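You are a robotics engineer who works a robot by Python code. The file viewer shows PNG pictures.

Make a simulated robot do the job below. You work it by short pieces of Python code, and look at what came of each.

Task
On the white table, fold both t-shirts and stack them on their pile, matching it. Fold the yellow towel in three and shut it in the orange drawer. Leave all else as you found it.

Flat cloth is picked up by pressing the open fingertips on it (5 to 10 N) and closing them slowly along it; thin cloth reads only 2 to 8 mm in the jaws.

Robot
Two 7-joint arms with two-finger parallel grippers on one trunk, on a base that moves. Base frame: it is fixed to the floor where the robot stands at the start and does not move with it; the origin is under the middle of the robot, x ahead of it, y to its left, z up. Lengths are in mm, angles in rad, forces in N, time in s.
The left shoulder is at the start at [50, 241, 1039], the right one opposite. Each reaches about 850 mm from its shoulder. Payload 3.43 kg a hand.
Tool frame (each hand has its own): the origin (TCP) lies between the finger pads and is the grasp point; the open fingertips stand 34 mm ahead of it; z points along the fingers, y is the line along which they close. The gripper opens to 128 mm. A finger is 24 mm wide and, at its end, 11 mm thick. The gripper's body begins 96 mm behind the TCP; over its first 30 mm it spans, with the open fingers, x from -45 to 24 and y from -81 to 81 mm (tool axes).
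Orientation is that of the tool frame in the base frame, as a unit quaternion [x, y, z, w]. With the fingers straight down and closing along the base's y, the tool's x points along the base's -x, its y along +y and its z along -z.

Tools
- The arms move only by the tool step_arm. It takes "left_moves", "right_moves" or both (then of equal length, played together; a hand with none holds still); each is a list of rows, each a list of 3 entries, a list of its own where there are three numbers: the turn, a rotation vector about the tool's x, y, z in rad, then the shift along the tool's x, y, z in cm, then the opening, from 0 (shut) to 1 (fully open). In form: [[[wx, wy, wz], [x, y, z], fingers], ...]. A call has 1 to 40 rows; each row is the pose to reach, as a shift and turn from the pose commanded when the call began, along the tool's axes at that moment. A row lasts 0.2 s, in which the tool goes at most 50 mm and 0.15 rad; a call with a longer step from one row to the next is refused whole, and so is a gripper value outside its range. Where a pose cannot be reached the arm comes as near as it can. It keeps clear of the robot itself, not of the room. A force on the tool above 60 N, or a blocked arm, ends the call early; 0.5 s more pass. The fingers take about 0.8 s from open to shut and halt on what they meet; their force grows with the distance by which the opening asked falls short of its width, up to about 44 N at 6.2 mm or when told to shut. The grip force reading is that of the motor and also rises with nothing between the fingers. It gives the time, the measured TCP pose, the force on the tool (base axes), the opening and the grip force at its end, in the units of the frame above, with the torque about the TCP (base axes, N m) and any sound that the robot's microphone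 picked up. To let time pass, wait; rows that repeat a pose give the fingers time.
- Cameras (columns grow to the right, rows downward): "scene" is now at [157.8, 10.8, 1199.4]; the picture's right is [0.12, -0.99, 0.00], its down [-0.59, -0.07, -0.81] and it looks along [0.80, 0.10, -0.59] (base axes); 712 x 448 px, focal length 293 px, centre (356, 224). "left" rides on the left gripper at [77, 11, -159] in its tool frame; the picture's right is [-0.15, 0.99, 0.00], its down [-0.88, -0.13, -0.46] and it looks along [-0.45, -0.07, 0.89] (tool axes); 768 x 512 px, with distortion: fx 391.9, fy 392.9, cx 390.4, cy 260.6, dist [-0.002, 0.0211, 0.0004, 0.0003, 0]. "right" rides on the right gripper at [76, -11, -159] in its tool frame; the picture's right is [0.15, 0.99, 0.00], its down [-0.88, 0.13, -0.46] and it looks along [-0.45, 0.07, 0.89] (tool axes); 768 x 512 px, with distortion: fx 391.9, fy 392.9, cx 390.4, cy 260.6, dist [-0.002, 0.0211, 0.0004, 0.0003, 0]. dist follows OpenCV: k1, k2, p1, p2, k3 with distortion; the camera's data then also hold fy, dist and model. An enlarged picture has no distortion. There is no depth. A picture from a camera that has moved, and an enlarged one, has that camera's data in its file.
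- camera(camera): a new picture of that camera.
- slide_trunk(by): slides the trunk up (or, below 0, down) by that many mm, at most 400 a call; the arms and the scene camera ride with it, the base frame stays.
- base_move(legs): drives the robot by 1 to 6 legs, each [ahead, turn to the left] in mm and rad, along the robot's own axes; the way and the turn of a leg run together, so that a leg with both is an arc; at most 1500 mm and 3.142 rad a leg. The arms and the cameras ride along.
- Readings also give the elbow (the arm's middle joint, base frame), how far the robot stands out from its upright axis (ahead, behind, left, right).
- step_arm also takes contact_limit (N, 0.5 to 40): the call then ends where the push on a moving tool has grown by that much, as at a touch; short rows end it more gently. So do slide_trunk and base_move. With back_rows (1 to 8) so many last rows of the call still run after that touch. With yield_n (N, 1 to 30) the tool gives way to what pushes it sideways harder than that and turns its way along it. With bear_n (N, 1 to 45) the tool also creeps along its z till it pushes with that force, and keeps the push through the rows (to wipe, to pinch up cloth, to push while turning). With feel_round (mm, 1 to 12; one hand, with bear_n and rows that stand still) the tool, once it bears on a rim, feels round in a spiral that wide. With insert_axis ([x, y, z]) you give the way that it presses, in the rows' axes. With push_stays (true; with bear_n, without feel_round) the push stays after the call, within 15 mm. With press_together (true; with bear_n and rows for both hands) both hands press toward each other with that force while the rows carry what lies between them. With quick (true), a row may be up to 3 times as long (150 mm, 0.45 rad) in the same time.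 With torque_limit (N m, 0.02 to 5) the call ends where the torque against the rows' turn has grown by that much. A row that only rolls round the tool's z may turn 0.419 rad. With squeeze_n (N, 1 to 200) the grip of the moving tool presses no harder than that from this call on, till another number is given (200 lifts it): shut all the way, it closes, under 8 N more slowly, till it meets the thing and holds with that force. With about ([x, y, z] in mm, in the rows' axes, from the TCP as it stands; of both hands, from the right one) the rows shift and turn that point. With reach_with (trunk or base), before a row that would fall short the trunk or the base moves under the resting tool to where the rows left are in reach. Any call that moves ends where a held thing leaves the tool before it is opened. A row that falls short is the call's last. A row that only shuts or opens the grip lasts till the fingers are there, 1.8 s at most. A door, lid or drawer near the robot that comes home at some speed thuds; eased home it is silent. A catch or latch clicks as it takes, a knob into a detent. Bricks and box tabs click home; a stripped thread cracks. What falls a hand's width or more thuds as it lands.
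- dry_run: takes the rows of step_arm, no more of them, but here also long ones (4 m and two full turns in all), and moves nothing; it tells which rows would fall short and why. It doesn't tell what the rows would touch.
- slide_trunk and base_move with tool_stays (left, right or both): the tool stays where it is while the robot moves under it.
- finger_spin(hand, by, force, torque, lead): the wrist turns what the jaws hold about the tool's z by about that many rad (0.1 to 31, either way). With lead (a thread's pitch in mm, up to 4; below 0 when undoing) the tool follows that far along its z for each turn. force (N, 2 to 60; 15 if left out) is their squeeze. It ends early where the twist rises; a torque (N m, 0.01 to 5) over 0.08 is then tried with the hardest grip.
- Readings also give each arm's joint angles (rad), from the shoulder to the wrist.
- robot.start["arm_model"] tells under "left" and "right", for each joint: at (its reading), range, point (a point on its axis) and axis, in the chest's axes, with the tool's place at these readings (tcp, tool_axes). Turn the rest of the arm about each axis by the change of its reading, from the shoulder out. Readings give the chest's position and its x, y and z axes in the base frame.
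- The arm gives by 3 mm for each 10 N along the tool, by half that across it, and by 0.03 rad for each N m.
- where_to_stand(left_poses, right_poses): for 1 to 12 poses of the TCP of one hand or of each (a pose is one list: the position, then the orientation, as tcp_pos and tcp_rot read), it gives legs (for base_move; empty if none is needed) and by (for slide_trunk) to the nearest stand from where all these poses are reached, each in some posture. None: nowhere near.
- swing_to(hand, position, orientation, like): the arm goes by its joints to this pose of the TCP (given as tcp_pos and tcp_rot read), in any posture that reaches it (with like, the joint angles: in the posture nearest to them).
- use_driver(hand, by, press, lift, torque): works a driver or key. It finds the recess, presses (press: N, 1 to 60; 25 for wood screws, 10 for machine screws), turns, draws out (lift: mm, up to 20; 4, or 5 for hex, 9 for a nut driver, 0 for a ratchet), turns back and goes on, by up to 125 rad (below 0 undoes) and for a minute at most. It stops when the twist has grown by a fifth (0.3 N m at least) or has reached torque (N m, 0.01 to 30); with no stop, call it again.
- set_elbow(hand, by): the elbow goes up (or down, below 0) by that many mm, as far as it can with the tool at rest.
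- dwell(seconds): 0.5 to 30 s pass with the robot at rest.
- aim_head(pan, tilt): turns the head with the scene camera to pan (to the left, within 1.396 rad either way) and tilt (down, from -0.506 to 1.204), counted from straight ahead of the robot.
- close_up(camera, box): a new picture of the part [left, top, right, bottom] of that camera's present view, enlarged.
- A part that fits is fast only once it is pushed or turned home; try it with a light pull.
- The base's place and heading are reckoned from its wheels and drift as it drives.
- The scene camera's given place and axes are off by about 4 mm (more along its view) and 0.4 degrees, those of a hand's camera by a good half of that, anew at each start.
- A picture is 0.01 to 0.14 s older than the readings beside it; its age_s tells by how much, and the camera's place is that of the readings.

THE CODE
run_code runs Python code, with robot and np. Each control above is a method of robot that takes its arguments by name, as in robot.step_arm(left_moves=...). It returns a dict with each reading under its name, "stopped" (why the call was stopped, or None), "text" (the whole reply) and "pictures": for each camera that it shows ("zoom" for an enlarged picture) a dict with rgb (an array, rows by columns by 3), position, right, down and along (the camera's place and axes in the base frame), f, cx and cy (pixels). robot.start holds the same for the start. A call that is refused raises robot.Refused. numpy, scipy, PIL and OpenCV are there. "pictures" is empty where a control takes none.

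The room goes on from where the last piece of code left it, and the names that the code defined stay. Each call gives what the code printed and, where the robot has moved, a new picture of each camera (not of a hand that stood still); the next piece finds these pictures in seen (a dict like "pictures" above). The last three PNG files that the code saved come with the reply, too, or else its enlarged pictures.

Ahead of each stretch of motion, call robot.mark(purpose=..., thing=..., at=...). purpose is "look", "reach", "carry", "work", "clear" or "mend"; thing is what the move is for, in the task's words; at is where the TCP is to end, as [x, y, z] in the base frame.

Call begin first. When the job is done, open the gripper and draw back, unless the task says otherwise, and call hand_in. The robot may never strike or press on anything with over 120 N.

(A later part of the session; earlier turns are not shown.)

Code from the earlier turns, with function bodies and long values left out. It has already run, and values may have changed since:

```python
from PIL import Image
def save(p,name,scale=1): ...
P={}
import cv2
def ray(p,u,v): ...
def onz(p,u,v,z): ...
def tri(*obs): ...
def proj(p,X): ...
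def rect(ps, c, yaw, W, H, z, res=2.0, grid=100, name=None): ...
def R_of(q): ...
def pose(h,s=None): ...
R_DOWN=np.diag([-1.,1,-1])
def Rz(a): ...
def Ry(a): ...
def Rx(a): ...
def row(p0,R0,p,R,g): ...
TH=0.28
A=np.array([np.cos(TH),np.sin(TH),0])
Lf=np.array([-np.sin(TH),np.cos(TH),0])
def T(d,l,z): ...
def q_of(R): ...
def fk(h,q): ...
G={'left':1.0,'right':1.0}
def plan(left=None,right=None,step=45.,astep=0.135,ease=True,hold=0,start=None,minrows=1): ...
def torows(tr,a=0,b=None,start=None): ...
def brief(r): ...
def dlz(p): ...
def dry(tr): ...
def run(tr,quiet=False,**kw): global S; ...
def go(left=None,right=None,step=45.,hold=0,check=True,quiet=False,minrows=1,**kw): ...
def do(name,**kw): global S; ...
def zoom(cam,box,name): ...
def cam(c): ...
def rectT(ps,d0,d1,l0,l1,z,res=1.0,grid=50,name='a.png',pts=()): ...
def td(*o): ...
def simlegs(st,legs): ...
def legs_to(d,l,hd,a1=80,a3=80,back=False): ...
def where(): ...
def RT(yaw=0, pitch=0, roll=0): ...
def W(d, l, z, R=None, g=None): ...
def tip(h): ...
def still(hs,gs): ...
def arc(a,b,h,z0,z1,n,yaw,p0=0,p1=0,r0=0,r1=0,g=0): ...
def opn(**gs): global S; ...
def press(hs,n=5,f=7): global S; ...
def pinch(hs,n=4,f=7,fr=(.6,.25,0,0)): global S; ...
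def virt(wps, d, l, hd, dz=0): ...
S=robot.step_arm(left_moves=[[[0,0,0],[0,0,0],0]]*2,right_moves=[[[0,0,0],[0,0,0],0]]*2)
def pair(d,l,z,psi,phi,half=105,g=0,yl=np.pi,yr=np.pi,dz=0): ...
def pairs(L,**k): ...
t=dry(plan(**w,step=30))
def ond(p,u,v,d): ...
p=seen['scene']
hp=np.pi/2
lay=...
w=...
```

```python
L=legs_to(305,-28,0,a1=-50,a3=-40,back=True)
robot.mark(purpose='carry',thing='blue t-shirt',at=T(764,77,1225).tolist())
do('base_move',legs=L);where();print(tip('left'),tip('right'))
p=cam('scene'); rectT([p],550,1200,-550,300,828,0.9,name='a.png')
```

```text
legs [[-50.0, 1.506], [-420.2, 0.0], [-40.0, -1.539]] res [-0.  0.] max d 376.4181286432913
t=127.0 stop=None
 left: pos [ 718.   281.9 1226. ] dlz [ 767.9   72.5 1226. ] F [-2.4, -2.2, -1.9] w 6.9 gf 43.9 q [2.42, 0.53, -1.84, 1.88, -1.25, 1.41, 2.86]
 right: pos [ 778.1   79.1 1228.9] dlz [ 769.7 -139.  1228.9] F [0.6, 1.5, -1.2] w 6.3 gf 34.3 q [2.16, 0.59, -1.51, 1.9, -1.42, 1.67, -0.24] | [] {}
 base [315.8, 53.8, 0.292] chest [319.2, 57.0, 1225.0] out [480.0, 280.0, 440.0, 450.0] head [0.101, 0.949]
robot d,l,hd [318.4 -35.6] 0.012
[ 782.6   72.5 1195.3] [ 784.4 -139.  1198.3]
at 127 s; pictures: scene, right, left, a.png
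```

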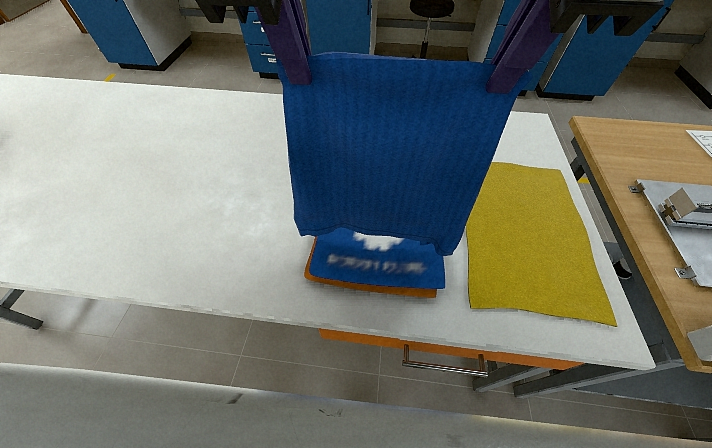

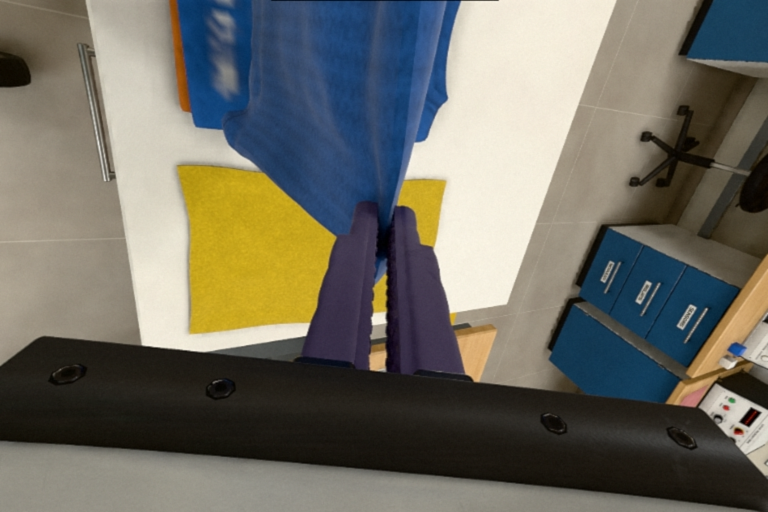

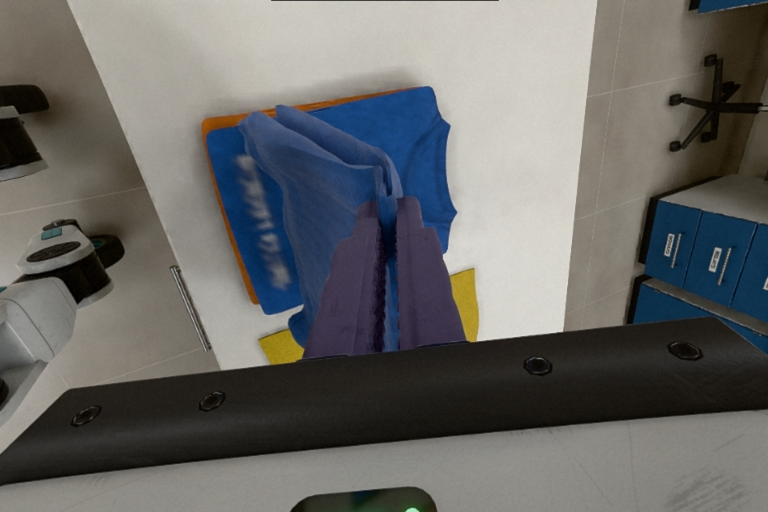

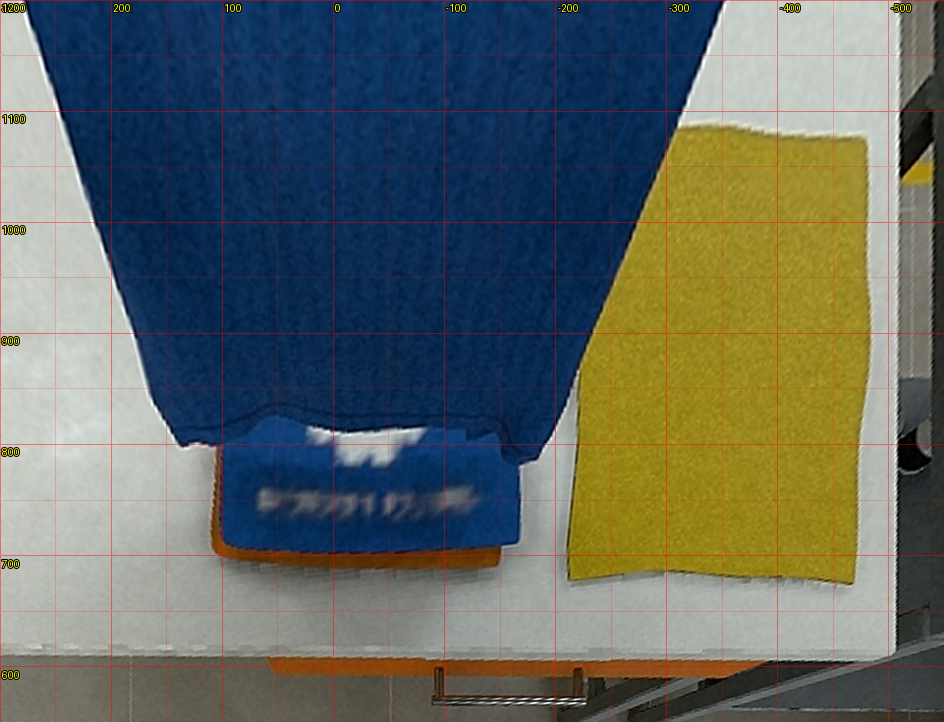

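```python
for ph in (-0.7,-0.6,-0.5,-0.4):
    lay=[(950,-31,1205,hp,-0.7),(1085,-31,1190,hp,-0.95),(1062,-31,1152,hp,-0.95),(975,-31,1103,hp,-0.9),(870,-31,1018,hp,-0.8),(780,-31,920,hp,ph-0.05),(735,-31,860,hp,ph),(724,-31,846,hp,ph)]
    w=pairs(lay,half=106);t=dry(plan(**w,step=26));print(ph,t)
    if 'every' in t:break
robot.mark(purpose='carry',thing='blue t-shirt',at=w['left'][-1][0].tolist())
w1=pairs(lay[:2],half=106);go(**w1,step=26,hold=2,quiet=True)
w2=pairs(lay[2:],half=106);go(**w2,step=24,hold=1)
p=cam('scene'); rectT([p],600,1150,-250,250,850,0.7,name='a.png')
```

```text
-0.7 left hand would fall short: row 29, 30, 31, 32 (row 29: joint 5, 7 at its end (1 is at the shoulder); short by 19.0 mm and 0.0 rad; another posture of the arm reaches the last pose; with reach_with the robot looks for a place from which the rows are in reach)
-0.6 left hand would fall short: row 32 (row 32: joint 5, 7 at its end (1 is at the shoulder); short by 10.0 mm and 0.0 rad; another posture of the arm reaches the last pose; with reach_with the robot looks for a place from which the rows are in reach)
-0.5 every row is in reach
t=137.7 stop=None
 left: pos [664.  266.9 879.5] dlz [711.9  73.  879.5] F [2.9, 1.3, 8.6] w 8.0 gf 44.0 q [0.8, 0.59, -1.38, 2.25, -2.75, 1.7, 3.01]
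 right: pos [721.9  64.9 881.9] dlz [ 711.7 -137.1  881.9] F [7.5, 3.4, 12.5] w 6.7 gf 36.7 q [1.47, 0.54, -2.04, 2.27, -2.5, 1.43, 0.4] | [] {"left joints allow a turn about the tool's z of": [6.283, -0.175], "right joints allow a turn about the tool's z of": [3.316, -3.84]}
at 138 s; pictures: scene, right, left, a.png
```

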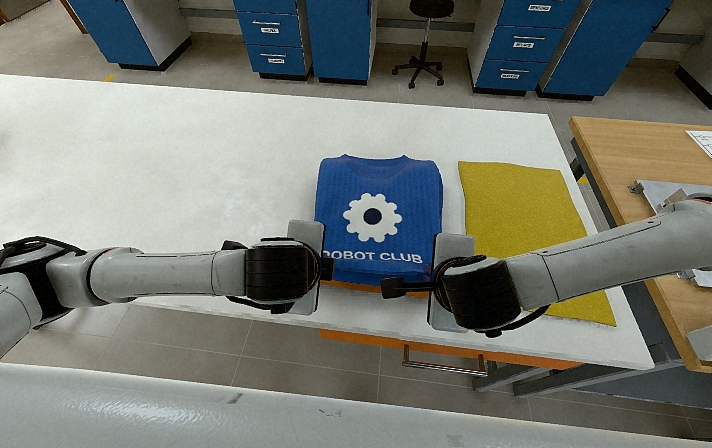

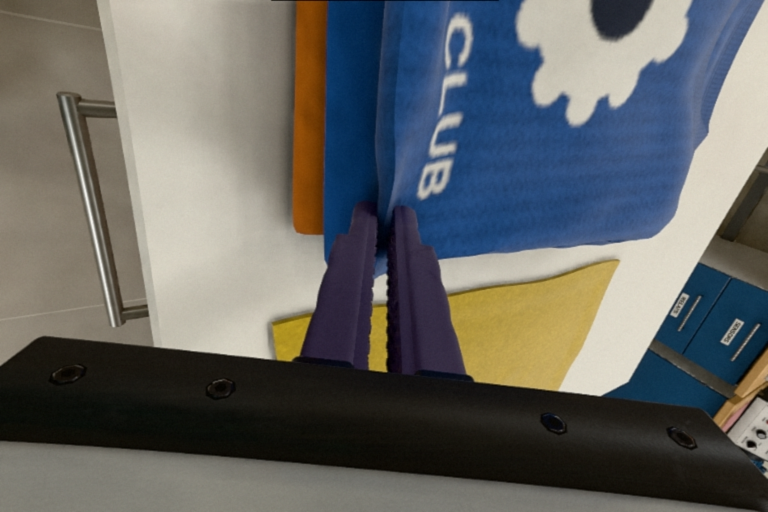

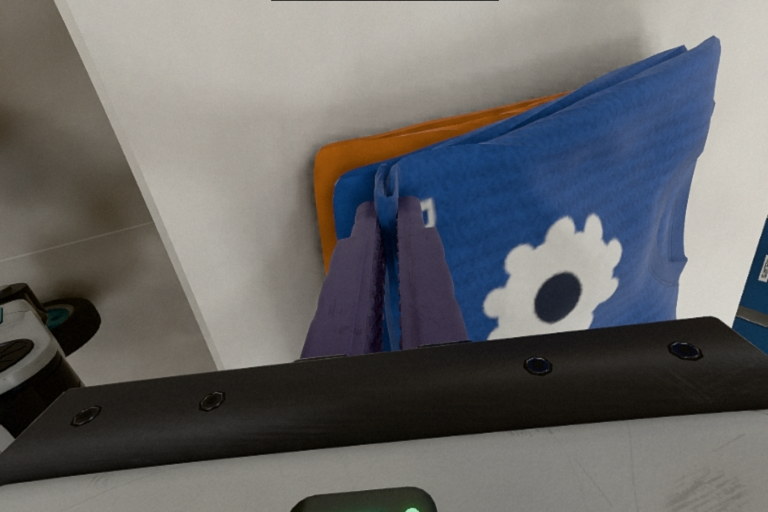

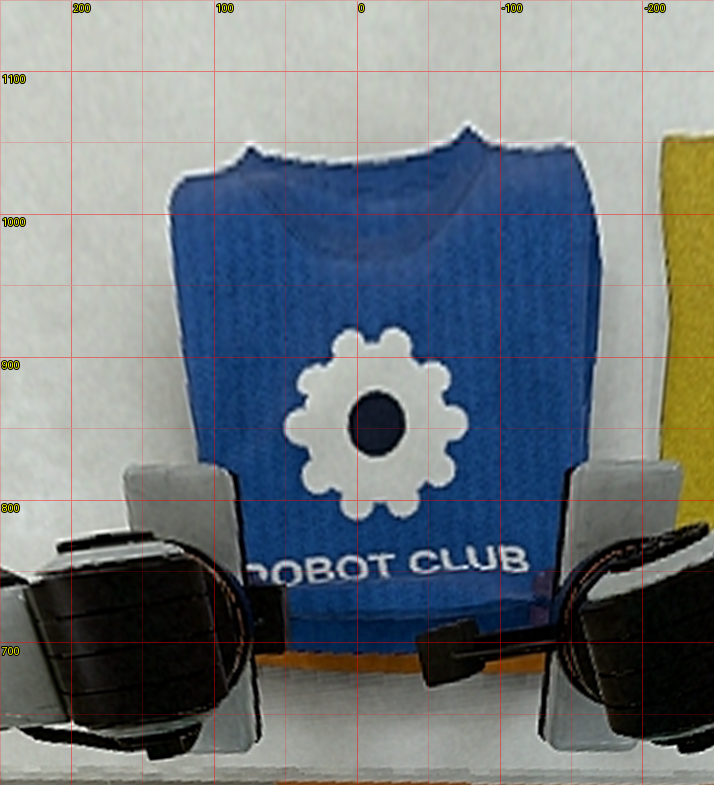

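```python
print(tip('left'),tip('right'))
w=pairs([(716,-33,855,hp,-0.38)],half=106)
print(dry(plan(**w)))
go(**w,minrows=2,quiet=True)
robot.mark(purpose='clear',thing='blue t-shirt',at=T(690,200,960).tolist())
opn(left=.25,right=.25)
a,b_=pair(700,-33,900,hp,-0.25,half=112,g=.25)
wl=[a,W(690,200,950,RT(np.pi*1.15,0.0),.3)];wr=[b_,W(690,-290,950,RT(-np.pi/2,0.0),.3)]
go(left=wl,right=wr,step=35)
p=cam('scene'); rectT([p],600,1150,-250,250,865,0.7,name='a.png');z=zoom('scene',[280,140,480,310],'b.png')
```

```text
[729.   73.1 850.1] [ 728.9 -137.2  852.6]
every row is in reach
t=144.9 stop=None
 left: pos [608.5 382.9 979.2] dlz [690.6 199.8 979.2] F [-3.4, -0.5, 0.1] w 38.0 gf 0.1 q [1.18, 0.95, -1.14, 2.14, -1.68, 1.79, 1.58]
 right: pos [743.4 -89.2 978.3] dlz [ 689.8 -291.2  978.3] F [-0.9, 0.8, 1.3] w 38.0 gf 0.1 q [1.78, 1.11, -1.85, 2.17, -1.52, 1.47, -0.51] | [] {"left joints allow a turn about the tool's z of": [4.538, -1.396], "right joints allow a turn about the tool's z of": [3.491, -2.443]}
at 145 s; pictures: scene, right, left, a.png, b.png
```

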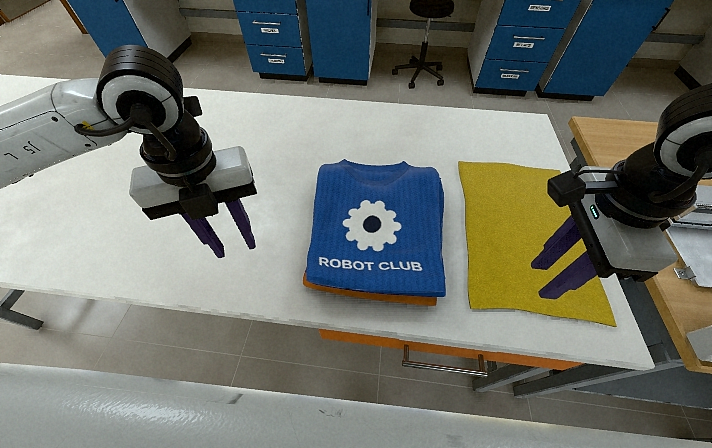

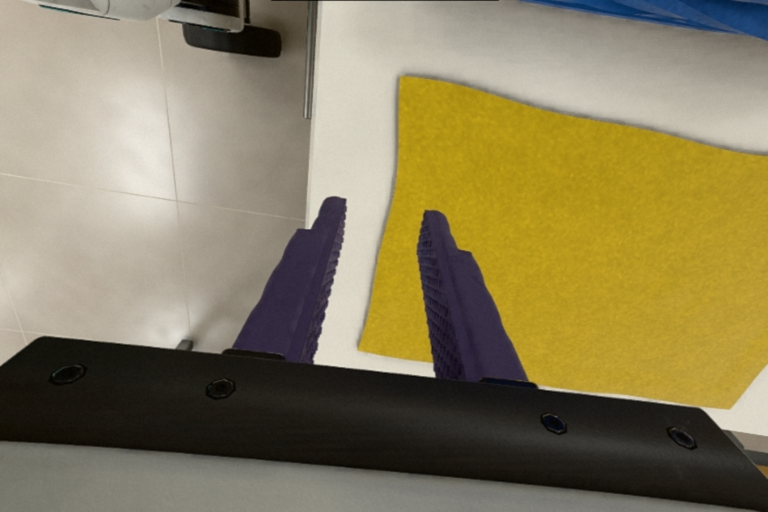

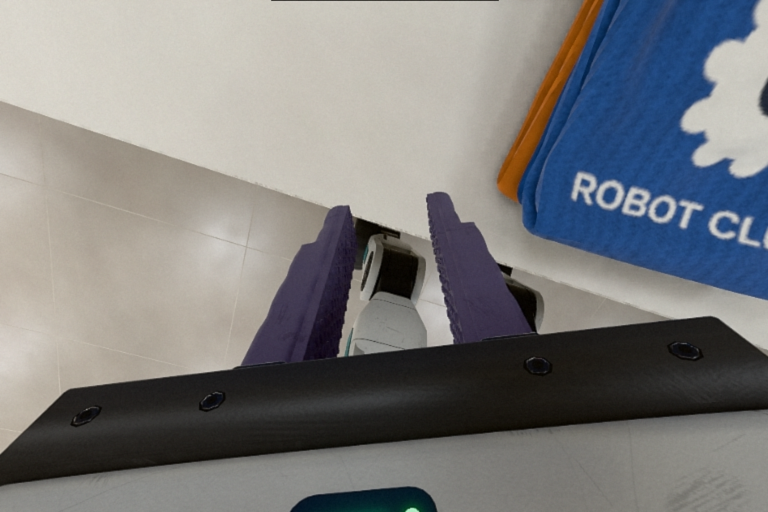

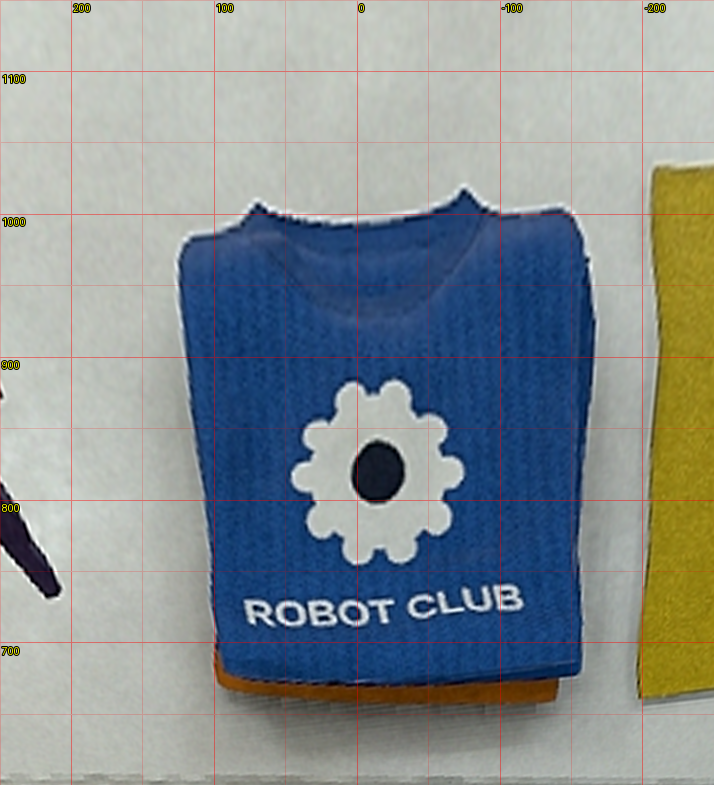

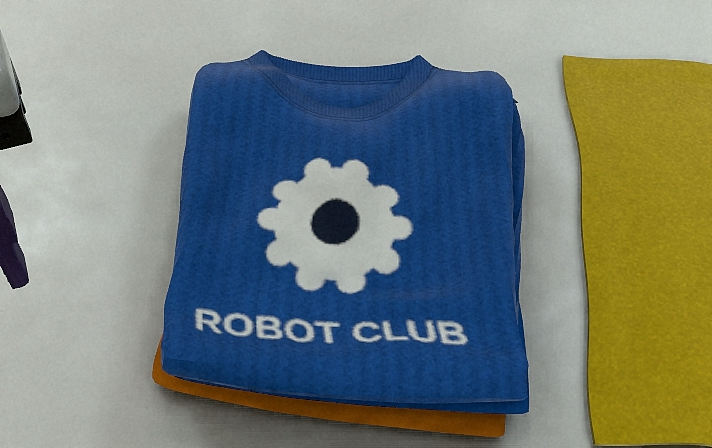

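```python
td((seen['left'],583,175),(z,200,309))
def omask(p):
    hsv=cv2.cvtColor(np.ascontiguousarray(p['rgb']),cv2.COLOR_RGB2HSV)
    return ((hsv[...,0]>=5)&(hsv[...,0]<=19)&(hsv[...,1]>150)&(hsv[...,2]>30)).astype(np.uint8)
def hull(ps,d0,d1,l0,l1,z0,z1,st=8,dil=1):
    dd,ll,zz=np.meshgrid(np.arange(d0,d1,st),np.arange(l0,l1,st),np.arange(z0,z1,st),indexing='ij')
    X=dd[...,None]*A+ll[...,None]*Lf+zz[...,None]*np.array([0,0,1.]);ok=np.ones(dd.shape,bool)
    for p in ps:
        m=cv2.morphologyEx(omask(p),cv2.MORPH_CLOSE,np.ones((7,7),np.uint8));m=cv2.dilate(m,np.ones((3,3),np.uint8),iterations=dil)
        uv=np.round(proj(p,X)).astype(int);h,w=m.shape;ins=(uv[...,0]>=0)&(uv[...,0]<w)&(uv[...,1]>=0)&(uv[...,1]<h)
        ok&=~ins|(m[uv[...,1].clip(0,h-1),uv[...,0].clip(0,w-1)]>0)
    return dd[ok],ll[ok],zz[ok]
a,b_,c_=hull([P['z2or'],P['s5']],700,1200,1000,1500,800,1050);print(a.min(),a.max(),b_.min(),b_.max(),c_.max())
for u,v in ((345,258),(503,263),(538,220)): print(dlz(onz(P['z2or'],u,v,802)))
```

```text
[733.2  74.1 862.4] [2.9, 2.9]
788 1196 1000 1496 1048
[ 828.7 1228.4  802. ]
[ 919.  1063.1  802. ]
[1026.2 1121.8  802. ]
at 145 s; pictures: none, as the robot has not moved
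```

```python
L=legs_to(350,1050,0.0,a1=40,a3=50)
robot.mark(purpose='reach',thing='orange t-shirt',at=T(722,1285,980).tolist())
do('base_move',legs=L);where();print(tip('left'),tip('right'))
P['s10']=seen['scene']
```

```text
legs [[40.0, 1.5827], [1027.9, 0.0], [50.0, -1.5947]] res [ 0. -0.] max d 349.99975172263066
t=157.7 stop=None
 left: pos [ 371.8 1414.8  980.1] dlz [ 748.3 1257.   980.1] F [-1.6, 0.8, 0.8] w 38.0 gf 0.0 q [1.18, 0.95, -1.14, 2.14, -1.68, 1.79, 1.58]
 right: pos [507.4 942.6 979.4] dlz [748.1 765.7 979.4] F [-1.6, 0.7, 0.0] w 38.0 gf 0.0 q [1.78, 1.11, -1.84, 2.16, -1.52, 1.47, -0.51] | [] {}
 base [83.7, 1090.0, 0.298] chest [82.1, 1087.8, 1223.2] out [470.0, 280.0, 550.0, 580.0] head [0.101, 0.949]
robot d,l,hd [ 381.7 1024.4] 0.018
[ 747.6 1257.   946.1] [747.1 765.5 945.4]
at 158 s; pictures: scene, right, left
```

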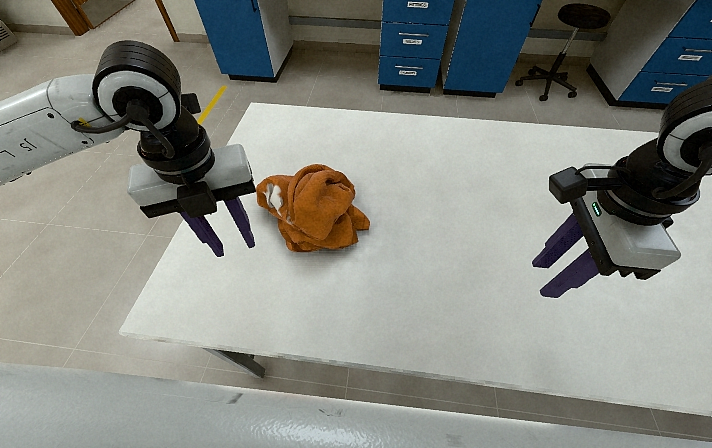

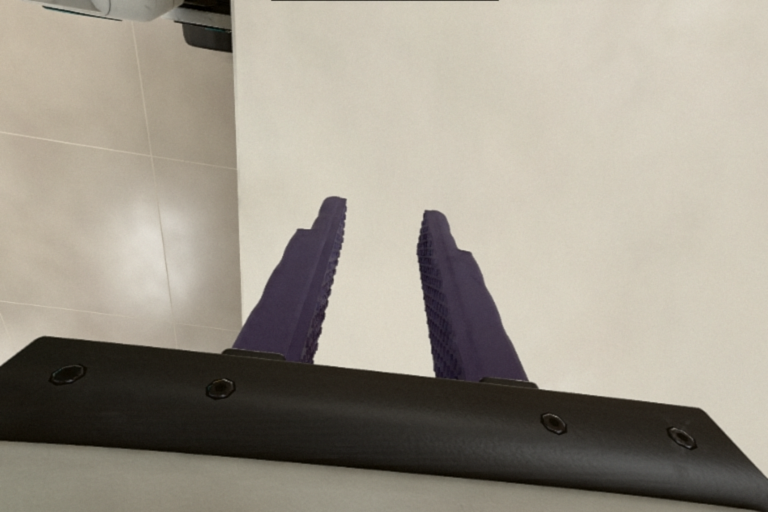

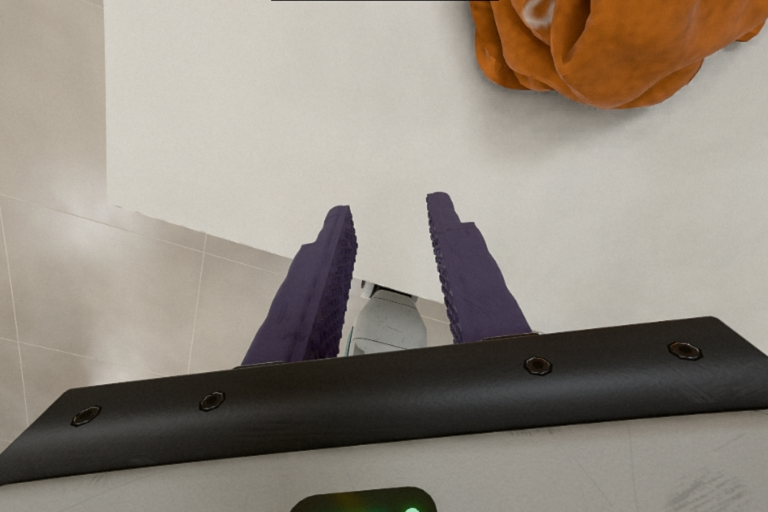

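```python
def enh(p,name,scale=1.5,gamma=0.75):
    a=p['rgb'].astype(np.float32)/255
    lab=cv2.cvtColor((a**gamma*255).astype(np.uint8),cv2.COLOR_RGB2LAB);lab[...,0]=cv2.createCLAHE(2.5,(4,4)).apply(lab[...,0])
    im=Image.fromarray(cv2.cvtColor(lab,cv2.COLOR_LAB2RGB));im=im.resize((int(im.width*scale),int(im.height*scale)),Image.LANCZOS);im.save(name)
zo=zoom('scene',[245,158,385,258],'a.png');enh(zo,'a.png',2)
zl=zoom('left',[460,0,768,130],'b.png')
rectT([seen['scene']],550,1420,500,1600,799,1.2,name='c.png')
```

```text
at 158 s; pictures: a.png, b.png, c.png
```

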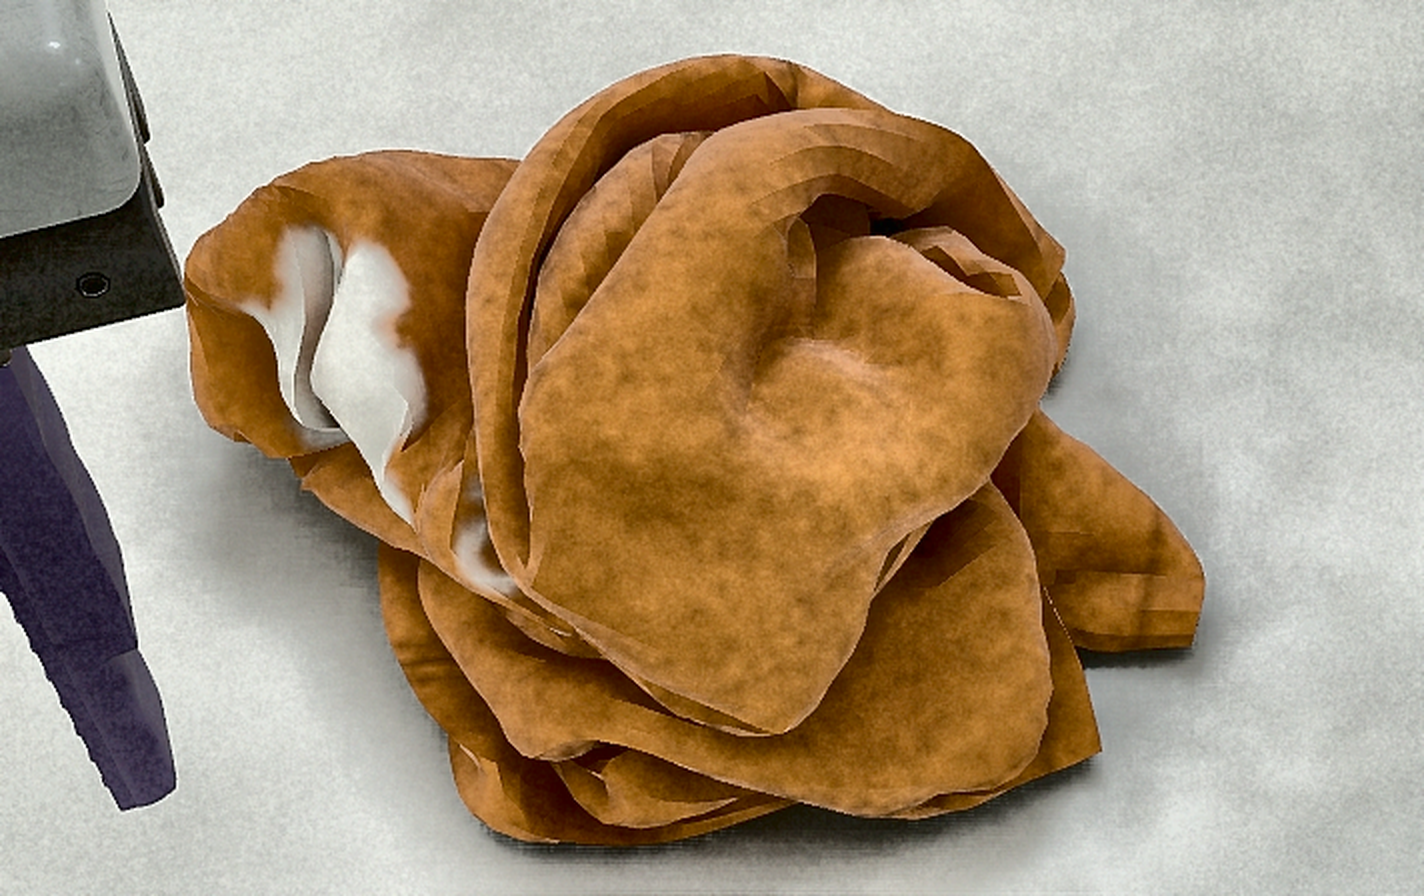

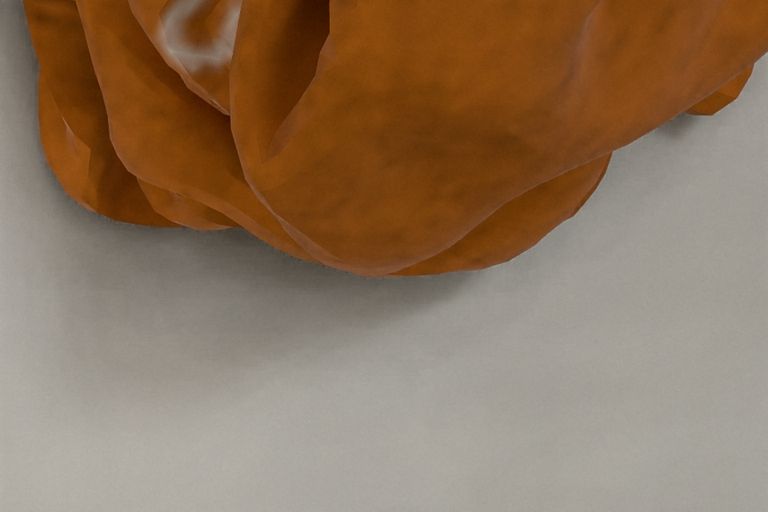

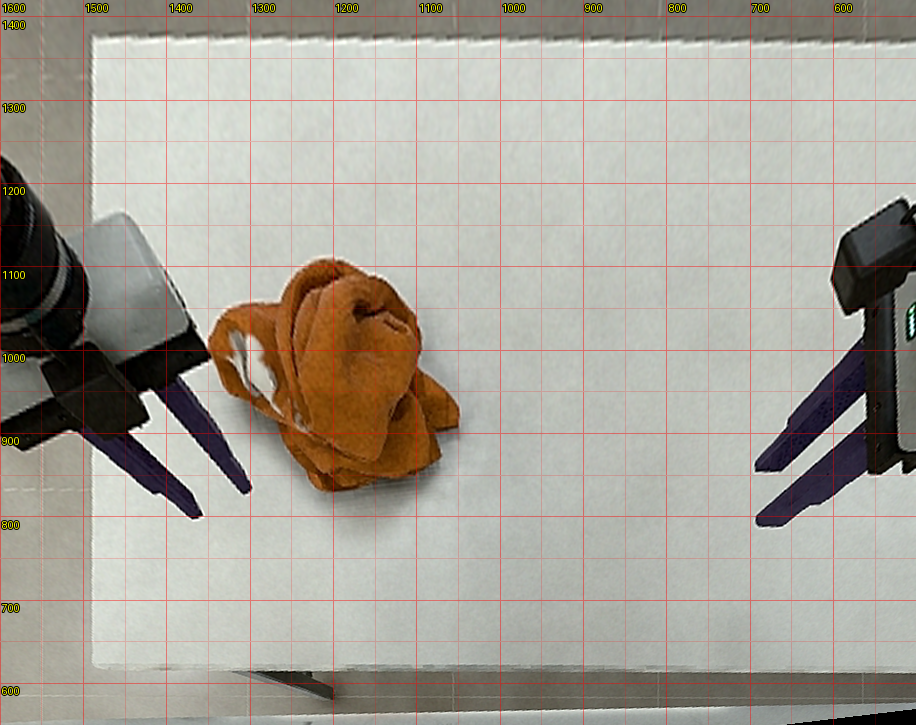

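```python
robot.mark(purpose='reach',thing='orange t-shirt',at=T(975,1310,1020).tolist())
R1=RT(1.22*np.pi,0.0,-0.25)
go(left=[W(850,1300,990,RT(1.18*np.pi,0,-0.1),.45),W(975,1305,985,R1,.45)])
P['l11']=seen['left']=cam('left');enh(P['l11'],'a.png',1.8)
```

```text
t=159.6 stop=None
 left: pos [ 573.8 1531.6 1018.4] dlz [ 974.7 1313.4 1018.4] F [-2.3, -0.4, 0.8] w 58.2 gf 0.0 q [1.4, 0.59, -1.07, 0.95, -1.68, 1.73, 1.0]
 right: pos [507.5 942.6 979.4] dlz [748.2 765.6 979.4] F [-1.9, 0.7, 0.0] w 38.0 gf 0.1 q [1.78, 1.11, -1.84, 2.17, -1.52, 1.47, -0.51] | [] {"left joints allow a turn about the tool's z of": [4.014, -1.92]}
at 160 s; pictures: scene, left, a.png
```

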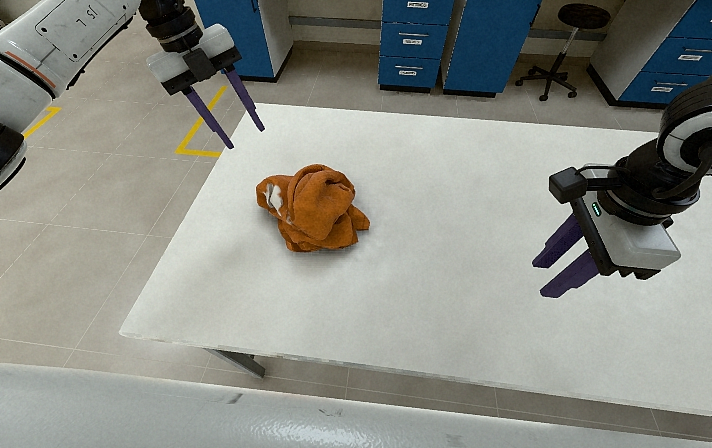

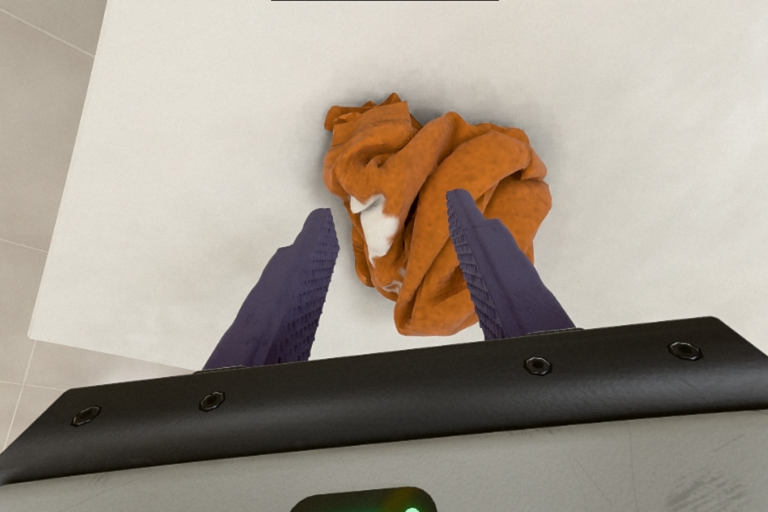

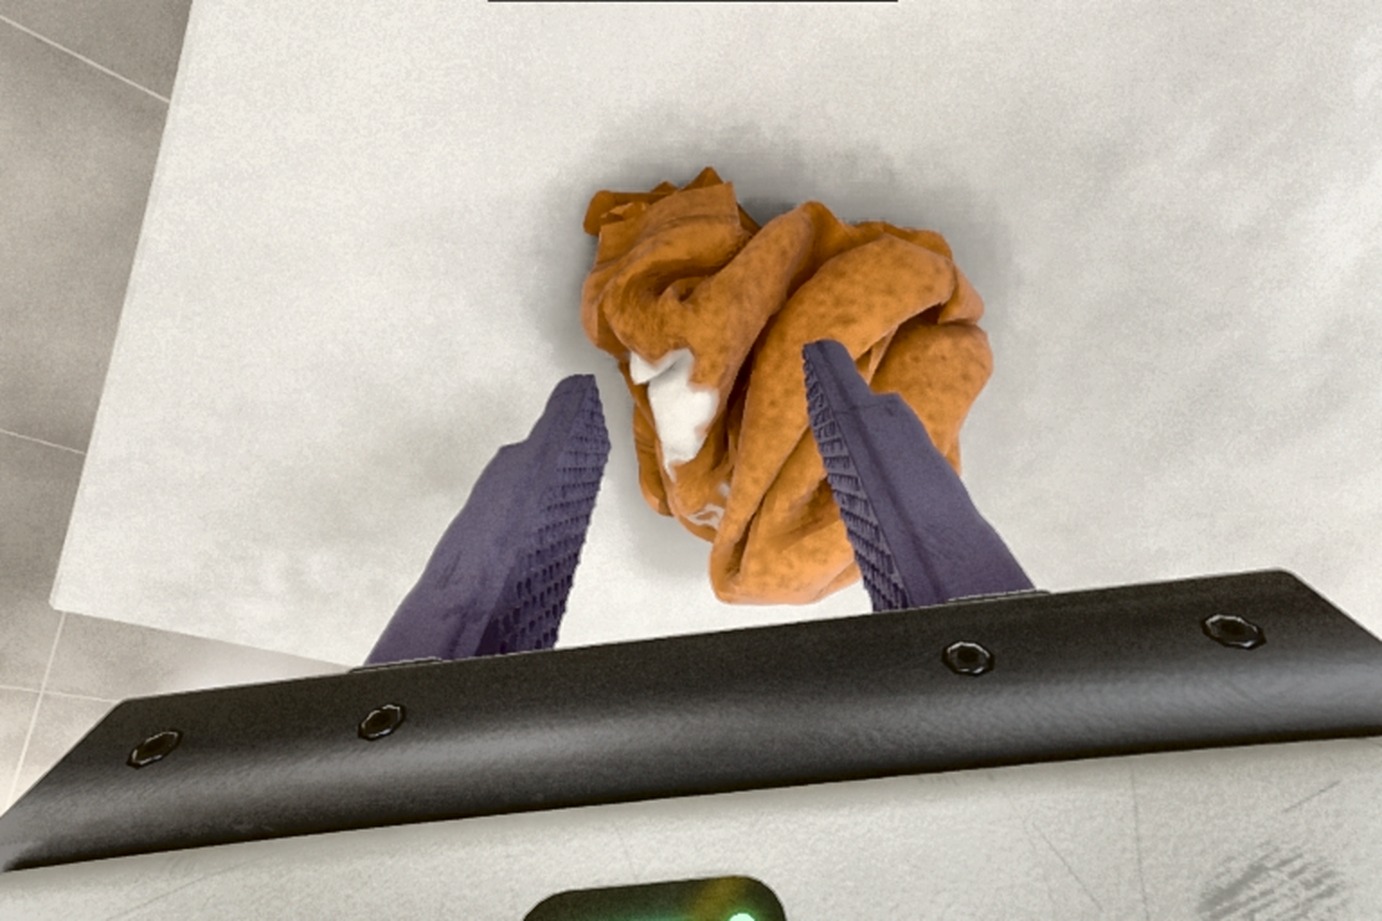

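```python
zl=zoom('left',[300,80,480,200],'a.png');enh(zl,'a.png',1.8)
zl2=zoom('left',[290,80,590,340],'b.png');enh(zl2,'b.png',1.8)
td((zo,410/2,520/2),(P['l11'],371,264)); td((zo,245/2,305/2),(P['l11'],351,198))
```

```text
[ 880.5 1236.3  856.9] [0.6, 0.6]
[ 935.5 1290.8  865.8] [1.4, 1.4]
at 160 s; pictures: a.png, b.png
```

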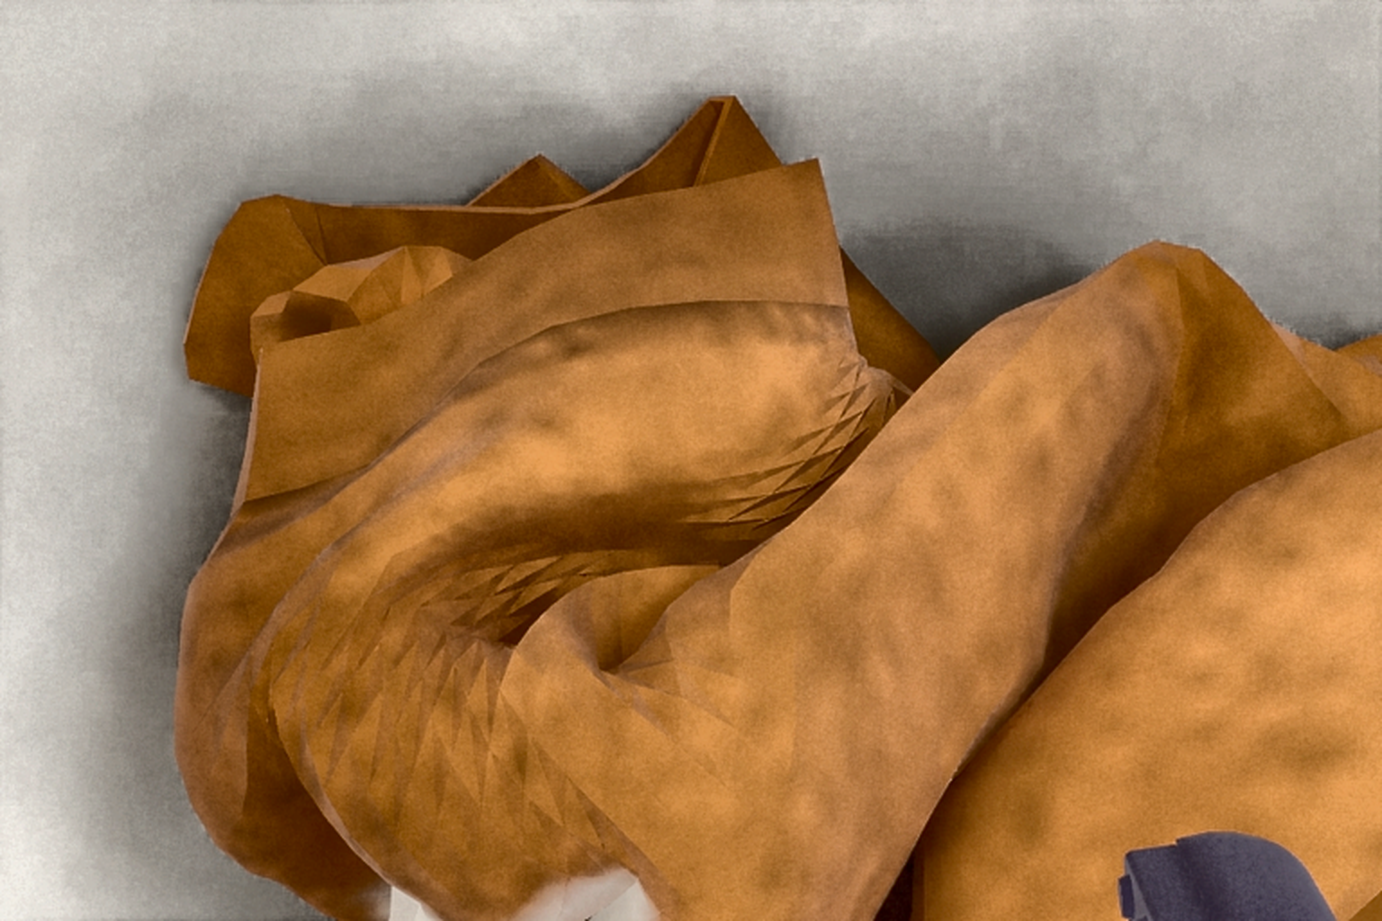

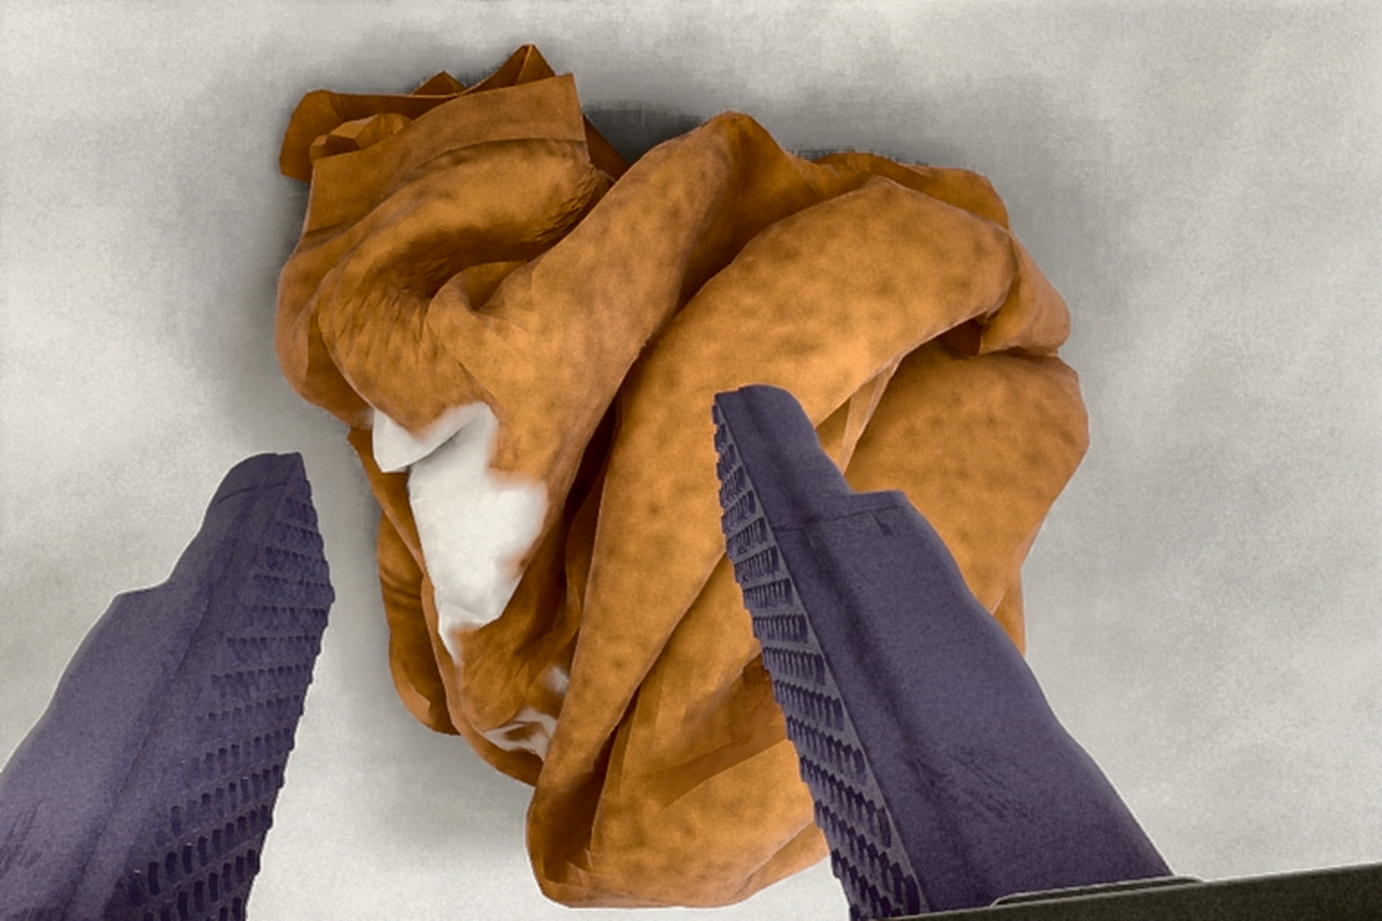

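```python
for nm,(u,v) in dict(frontmid=(560,215),frontL=(260,350),frontR=(820,160),backmid=(450,208),A=(722,98),B=(190,350),lobe=(560,430)).items():
    print(nm,[dlz(onz(zl,u/1.8,v/1.8,z_)) for z_ in (802,825,850)])
print(dlz(zl['position']))
# the same lobe from the earlier scene views
for k in ('s8','s5'):
    p=P[k];print(k,proj(p,T(1000,1300,820)))
enh(P['z2or'],'a.png',1.5)
```

```text
frontmid [array([ 999.4, 1292.2,  802. ]), array([1002. , 1298.6,  825. ]), array([1004.9, 1305.5,  850. ])]
frontL [array([ 969. , 1315.7,  802. ]), array([ 973.6, 1320.5,  825. ]), array([ 978.6, 1325.8,  850. ])]
frontR [array([1019.8, 1268.3,  802. ]), array([1021.2, 1276.2,  825. ]), array([1022.6, 1284.7,  850. ])]
backmid [array([ 993.8, 1303.9,  802. ]), array([ 996.8, 1309.5,  825. ]), array([1000.1, 1315.6,  850. ])]
A [array([1019.7, 1282.2,  802. ]), array([1021.1, 1289.2,  825. ]), array([1022.6, 1296.8,  850. ])]
B [array([ 965.1, 1322.8,  802. ]), array([ 970. , 1327.2,  825. ]), array([ 975.2, 1331.9,  850. ])]
lobe [array([ 977.9, 1279.5,  802. ]), array([ 981.9, 1286.7,  825. ]), array([ 986.3, 1294.5,  850. ])]
[1041.1 1391.7 1162.8]
s8 [305.   95.8]
s5 [130.3 175.4]
at 160 s; pictures: a.png
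```

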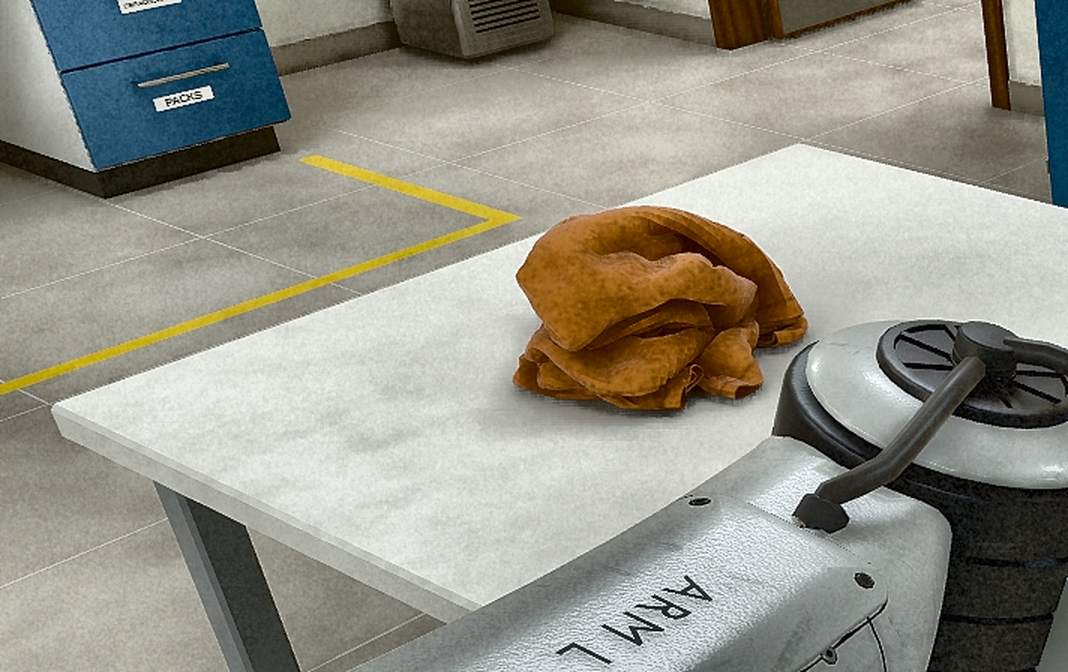

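```python
yaw=np.pi+0.8;R1=RT(yaw);g=92/128
robot.mark(purpose='reach',thing='orange t-shirt',at=T(991,1297,840).tolist())
go(left=[W(993,1299,900,R1,g),W(992,1298,850,R1,g)],step=35)
```

```text
t=161.1 stop=None
 left: pos [ 595.2 1522.1  883.3] dlz [ 992.7 1298.3  883.3] F [-1.5, 0.4, -0.1] w 92.2 gf 0.0 q [1.27, 0.41, -1.25, 0.8, -1.91, 1.52, 1.13]
 right: pos [507.5 942.5 979.4] dlz [748.2 765.5 979.4] F [-2.1, 0.8, 0.1] w 38.0 gf 0.1 q [1.78, 1.11, -1.84, 2.16, -1.52, 1.47, -0.51] | [] {"left joints allow a turn about the tool's z of": [4.014, -1.92]}
at 161 s; pictures: scene, left
```

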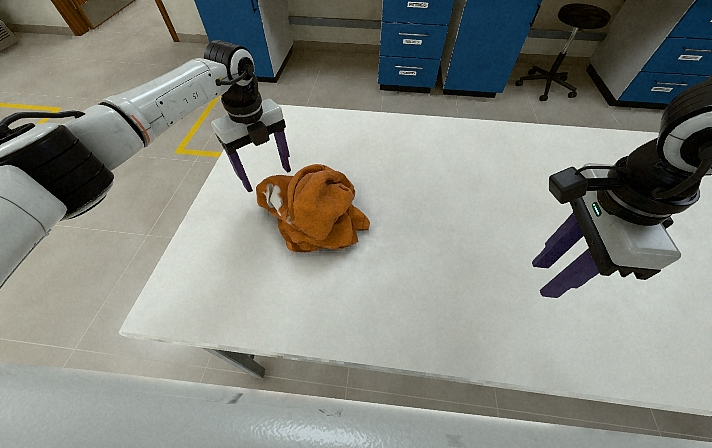

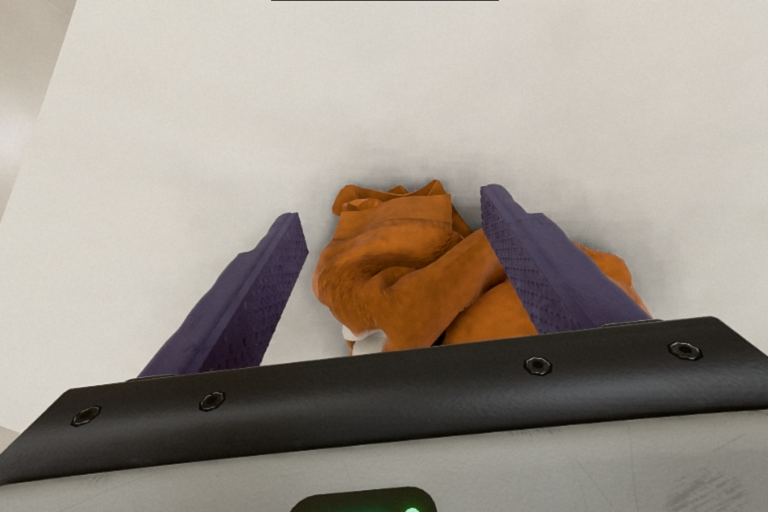

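```python
p=seen['left'];td((zl,722/1.8,98/1.8),(p,437,180));td((zl,820/1.8,160/1.8),(p,449,193));td((zl,190/1.8,378/1.8),(p,333,213))
go(left=[W(990,1296,804,R1,g)],step=20,quiet=True);print(S['left_force'],tip('left'))
S=robot.step_arm(left_moves=[[[0,0,0],[0,0,0],0.35],[[0,0,0],[0,0,0],0],[[0,0,0],[0,0,0],0]]);G['left']=0;brief(S)
```

```text
[1020.1 1284.4  810.5] [0.4, 0.4]
[1022.  1280.5  836.3] [0.4, 0.4]
[ 963.4 1322.2  807.8] [0.3, 0.3]
[-1.8, -0.4, -1.0] [ 990.3 1295.7  804.1]
t=168.7 stop=None
 left: pos [ 593.4 1519.3  839.1] dlz [ 990.2 1296.1  839.1] F [-2.8, -0.7, 3.5] w 8.6 gf 12.1 q [1.21, 0.38, -1.26, 0.72, -1.92, 1.43, 1.1]
 right: pos [507.4 942.4 979.4] dlz [748.1 765.5 979.4] F [-2.0, 0.8, 0.1] w 38.0 gf 0.1 q [1.78, 1.11, -1.84, 2.16, -1.52, 1.47, -0.51] | [] {'left_mean force': [-2.6, -0.35, 2.76], 'right_mean force': [-2.02, 0.79, 0.09], "left joints allow a turn about the tool's z of": [4.014, -1.92]}
at 169 s; pictures: scene, left
```

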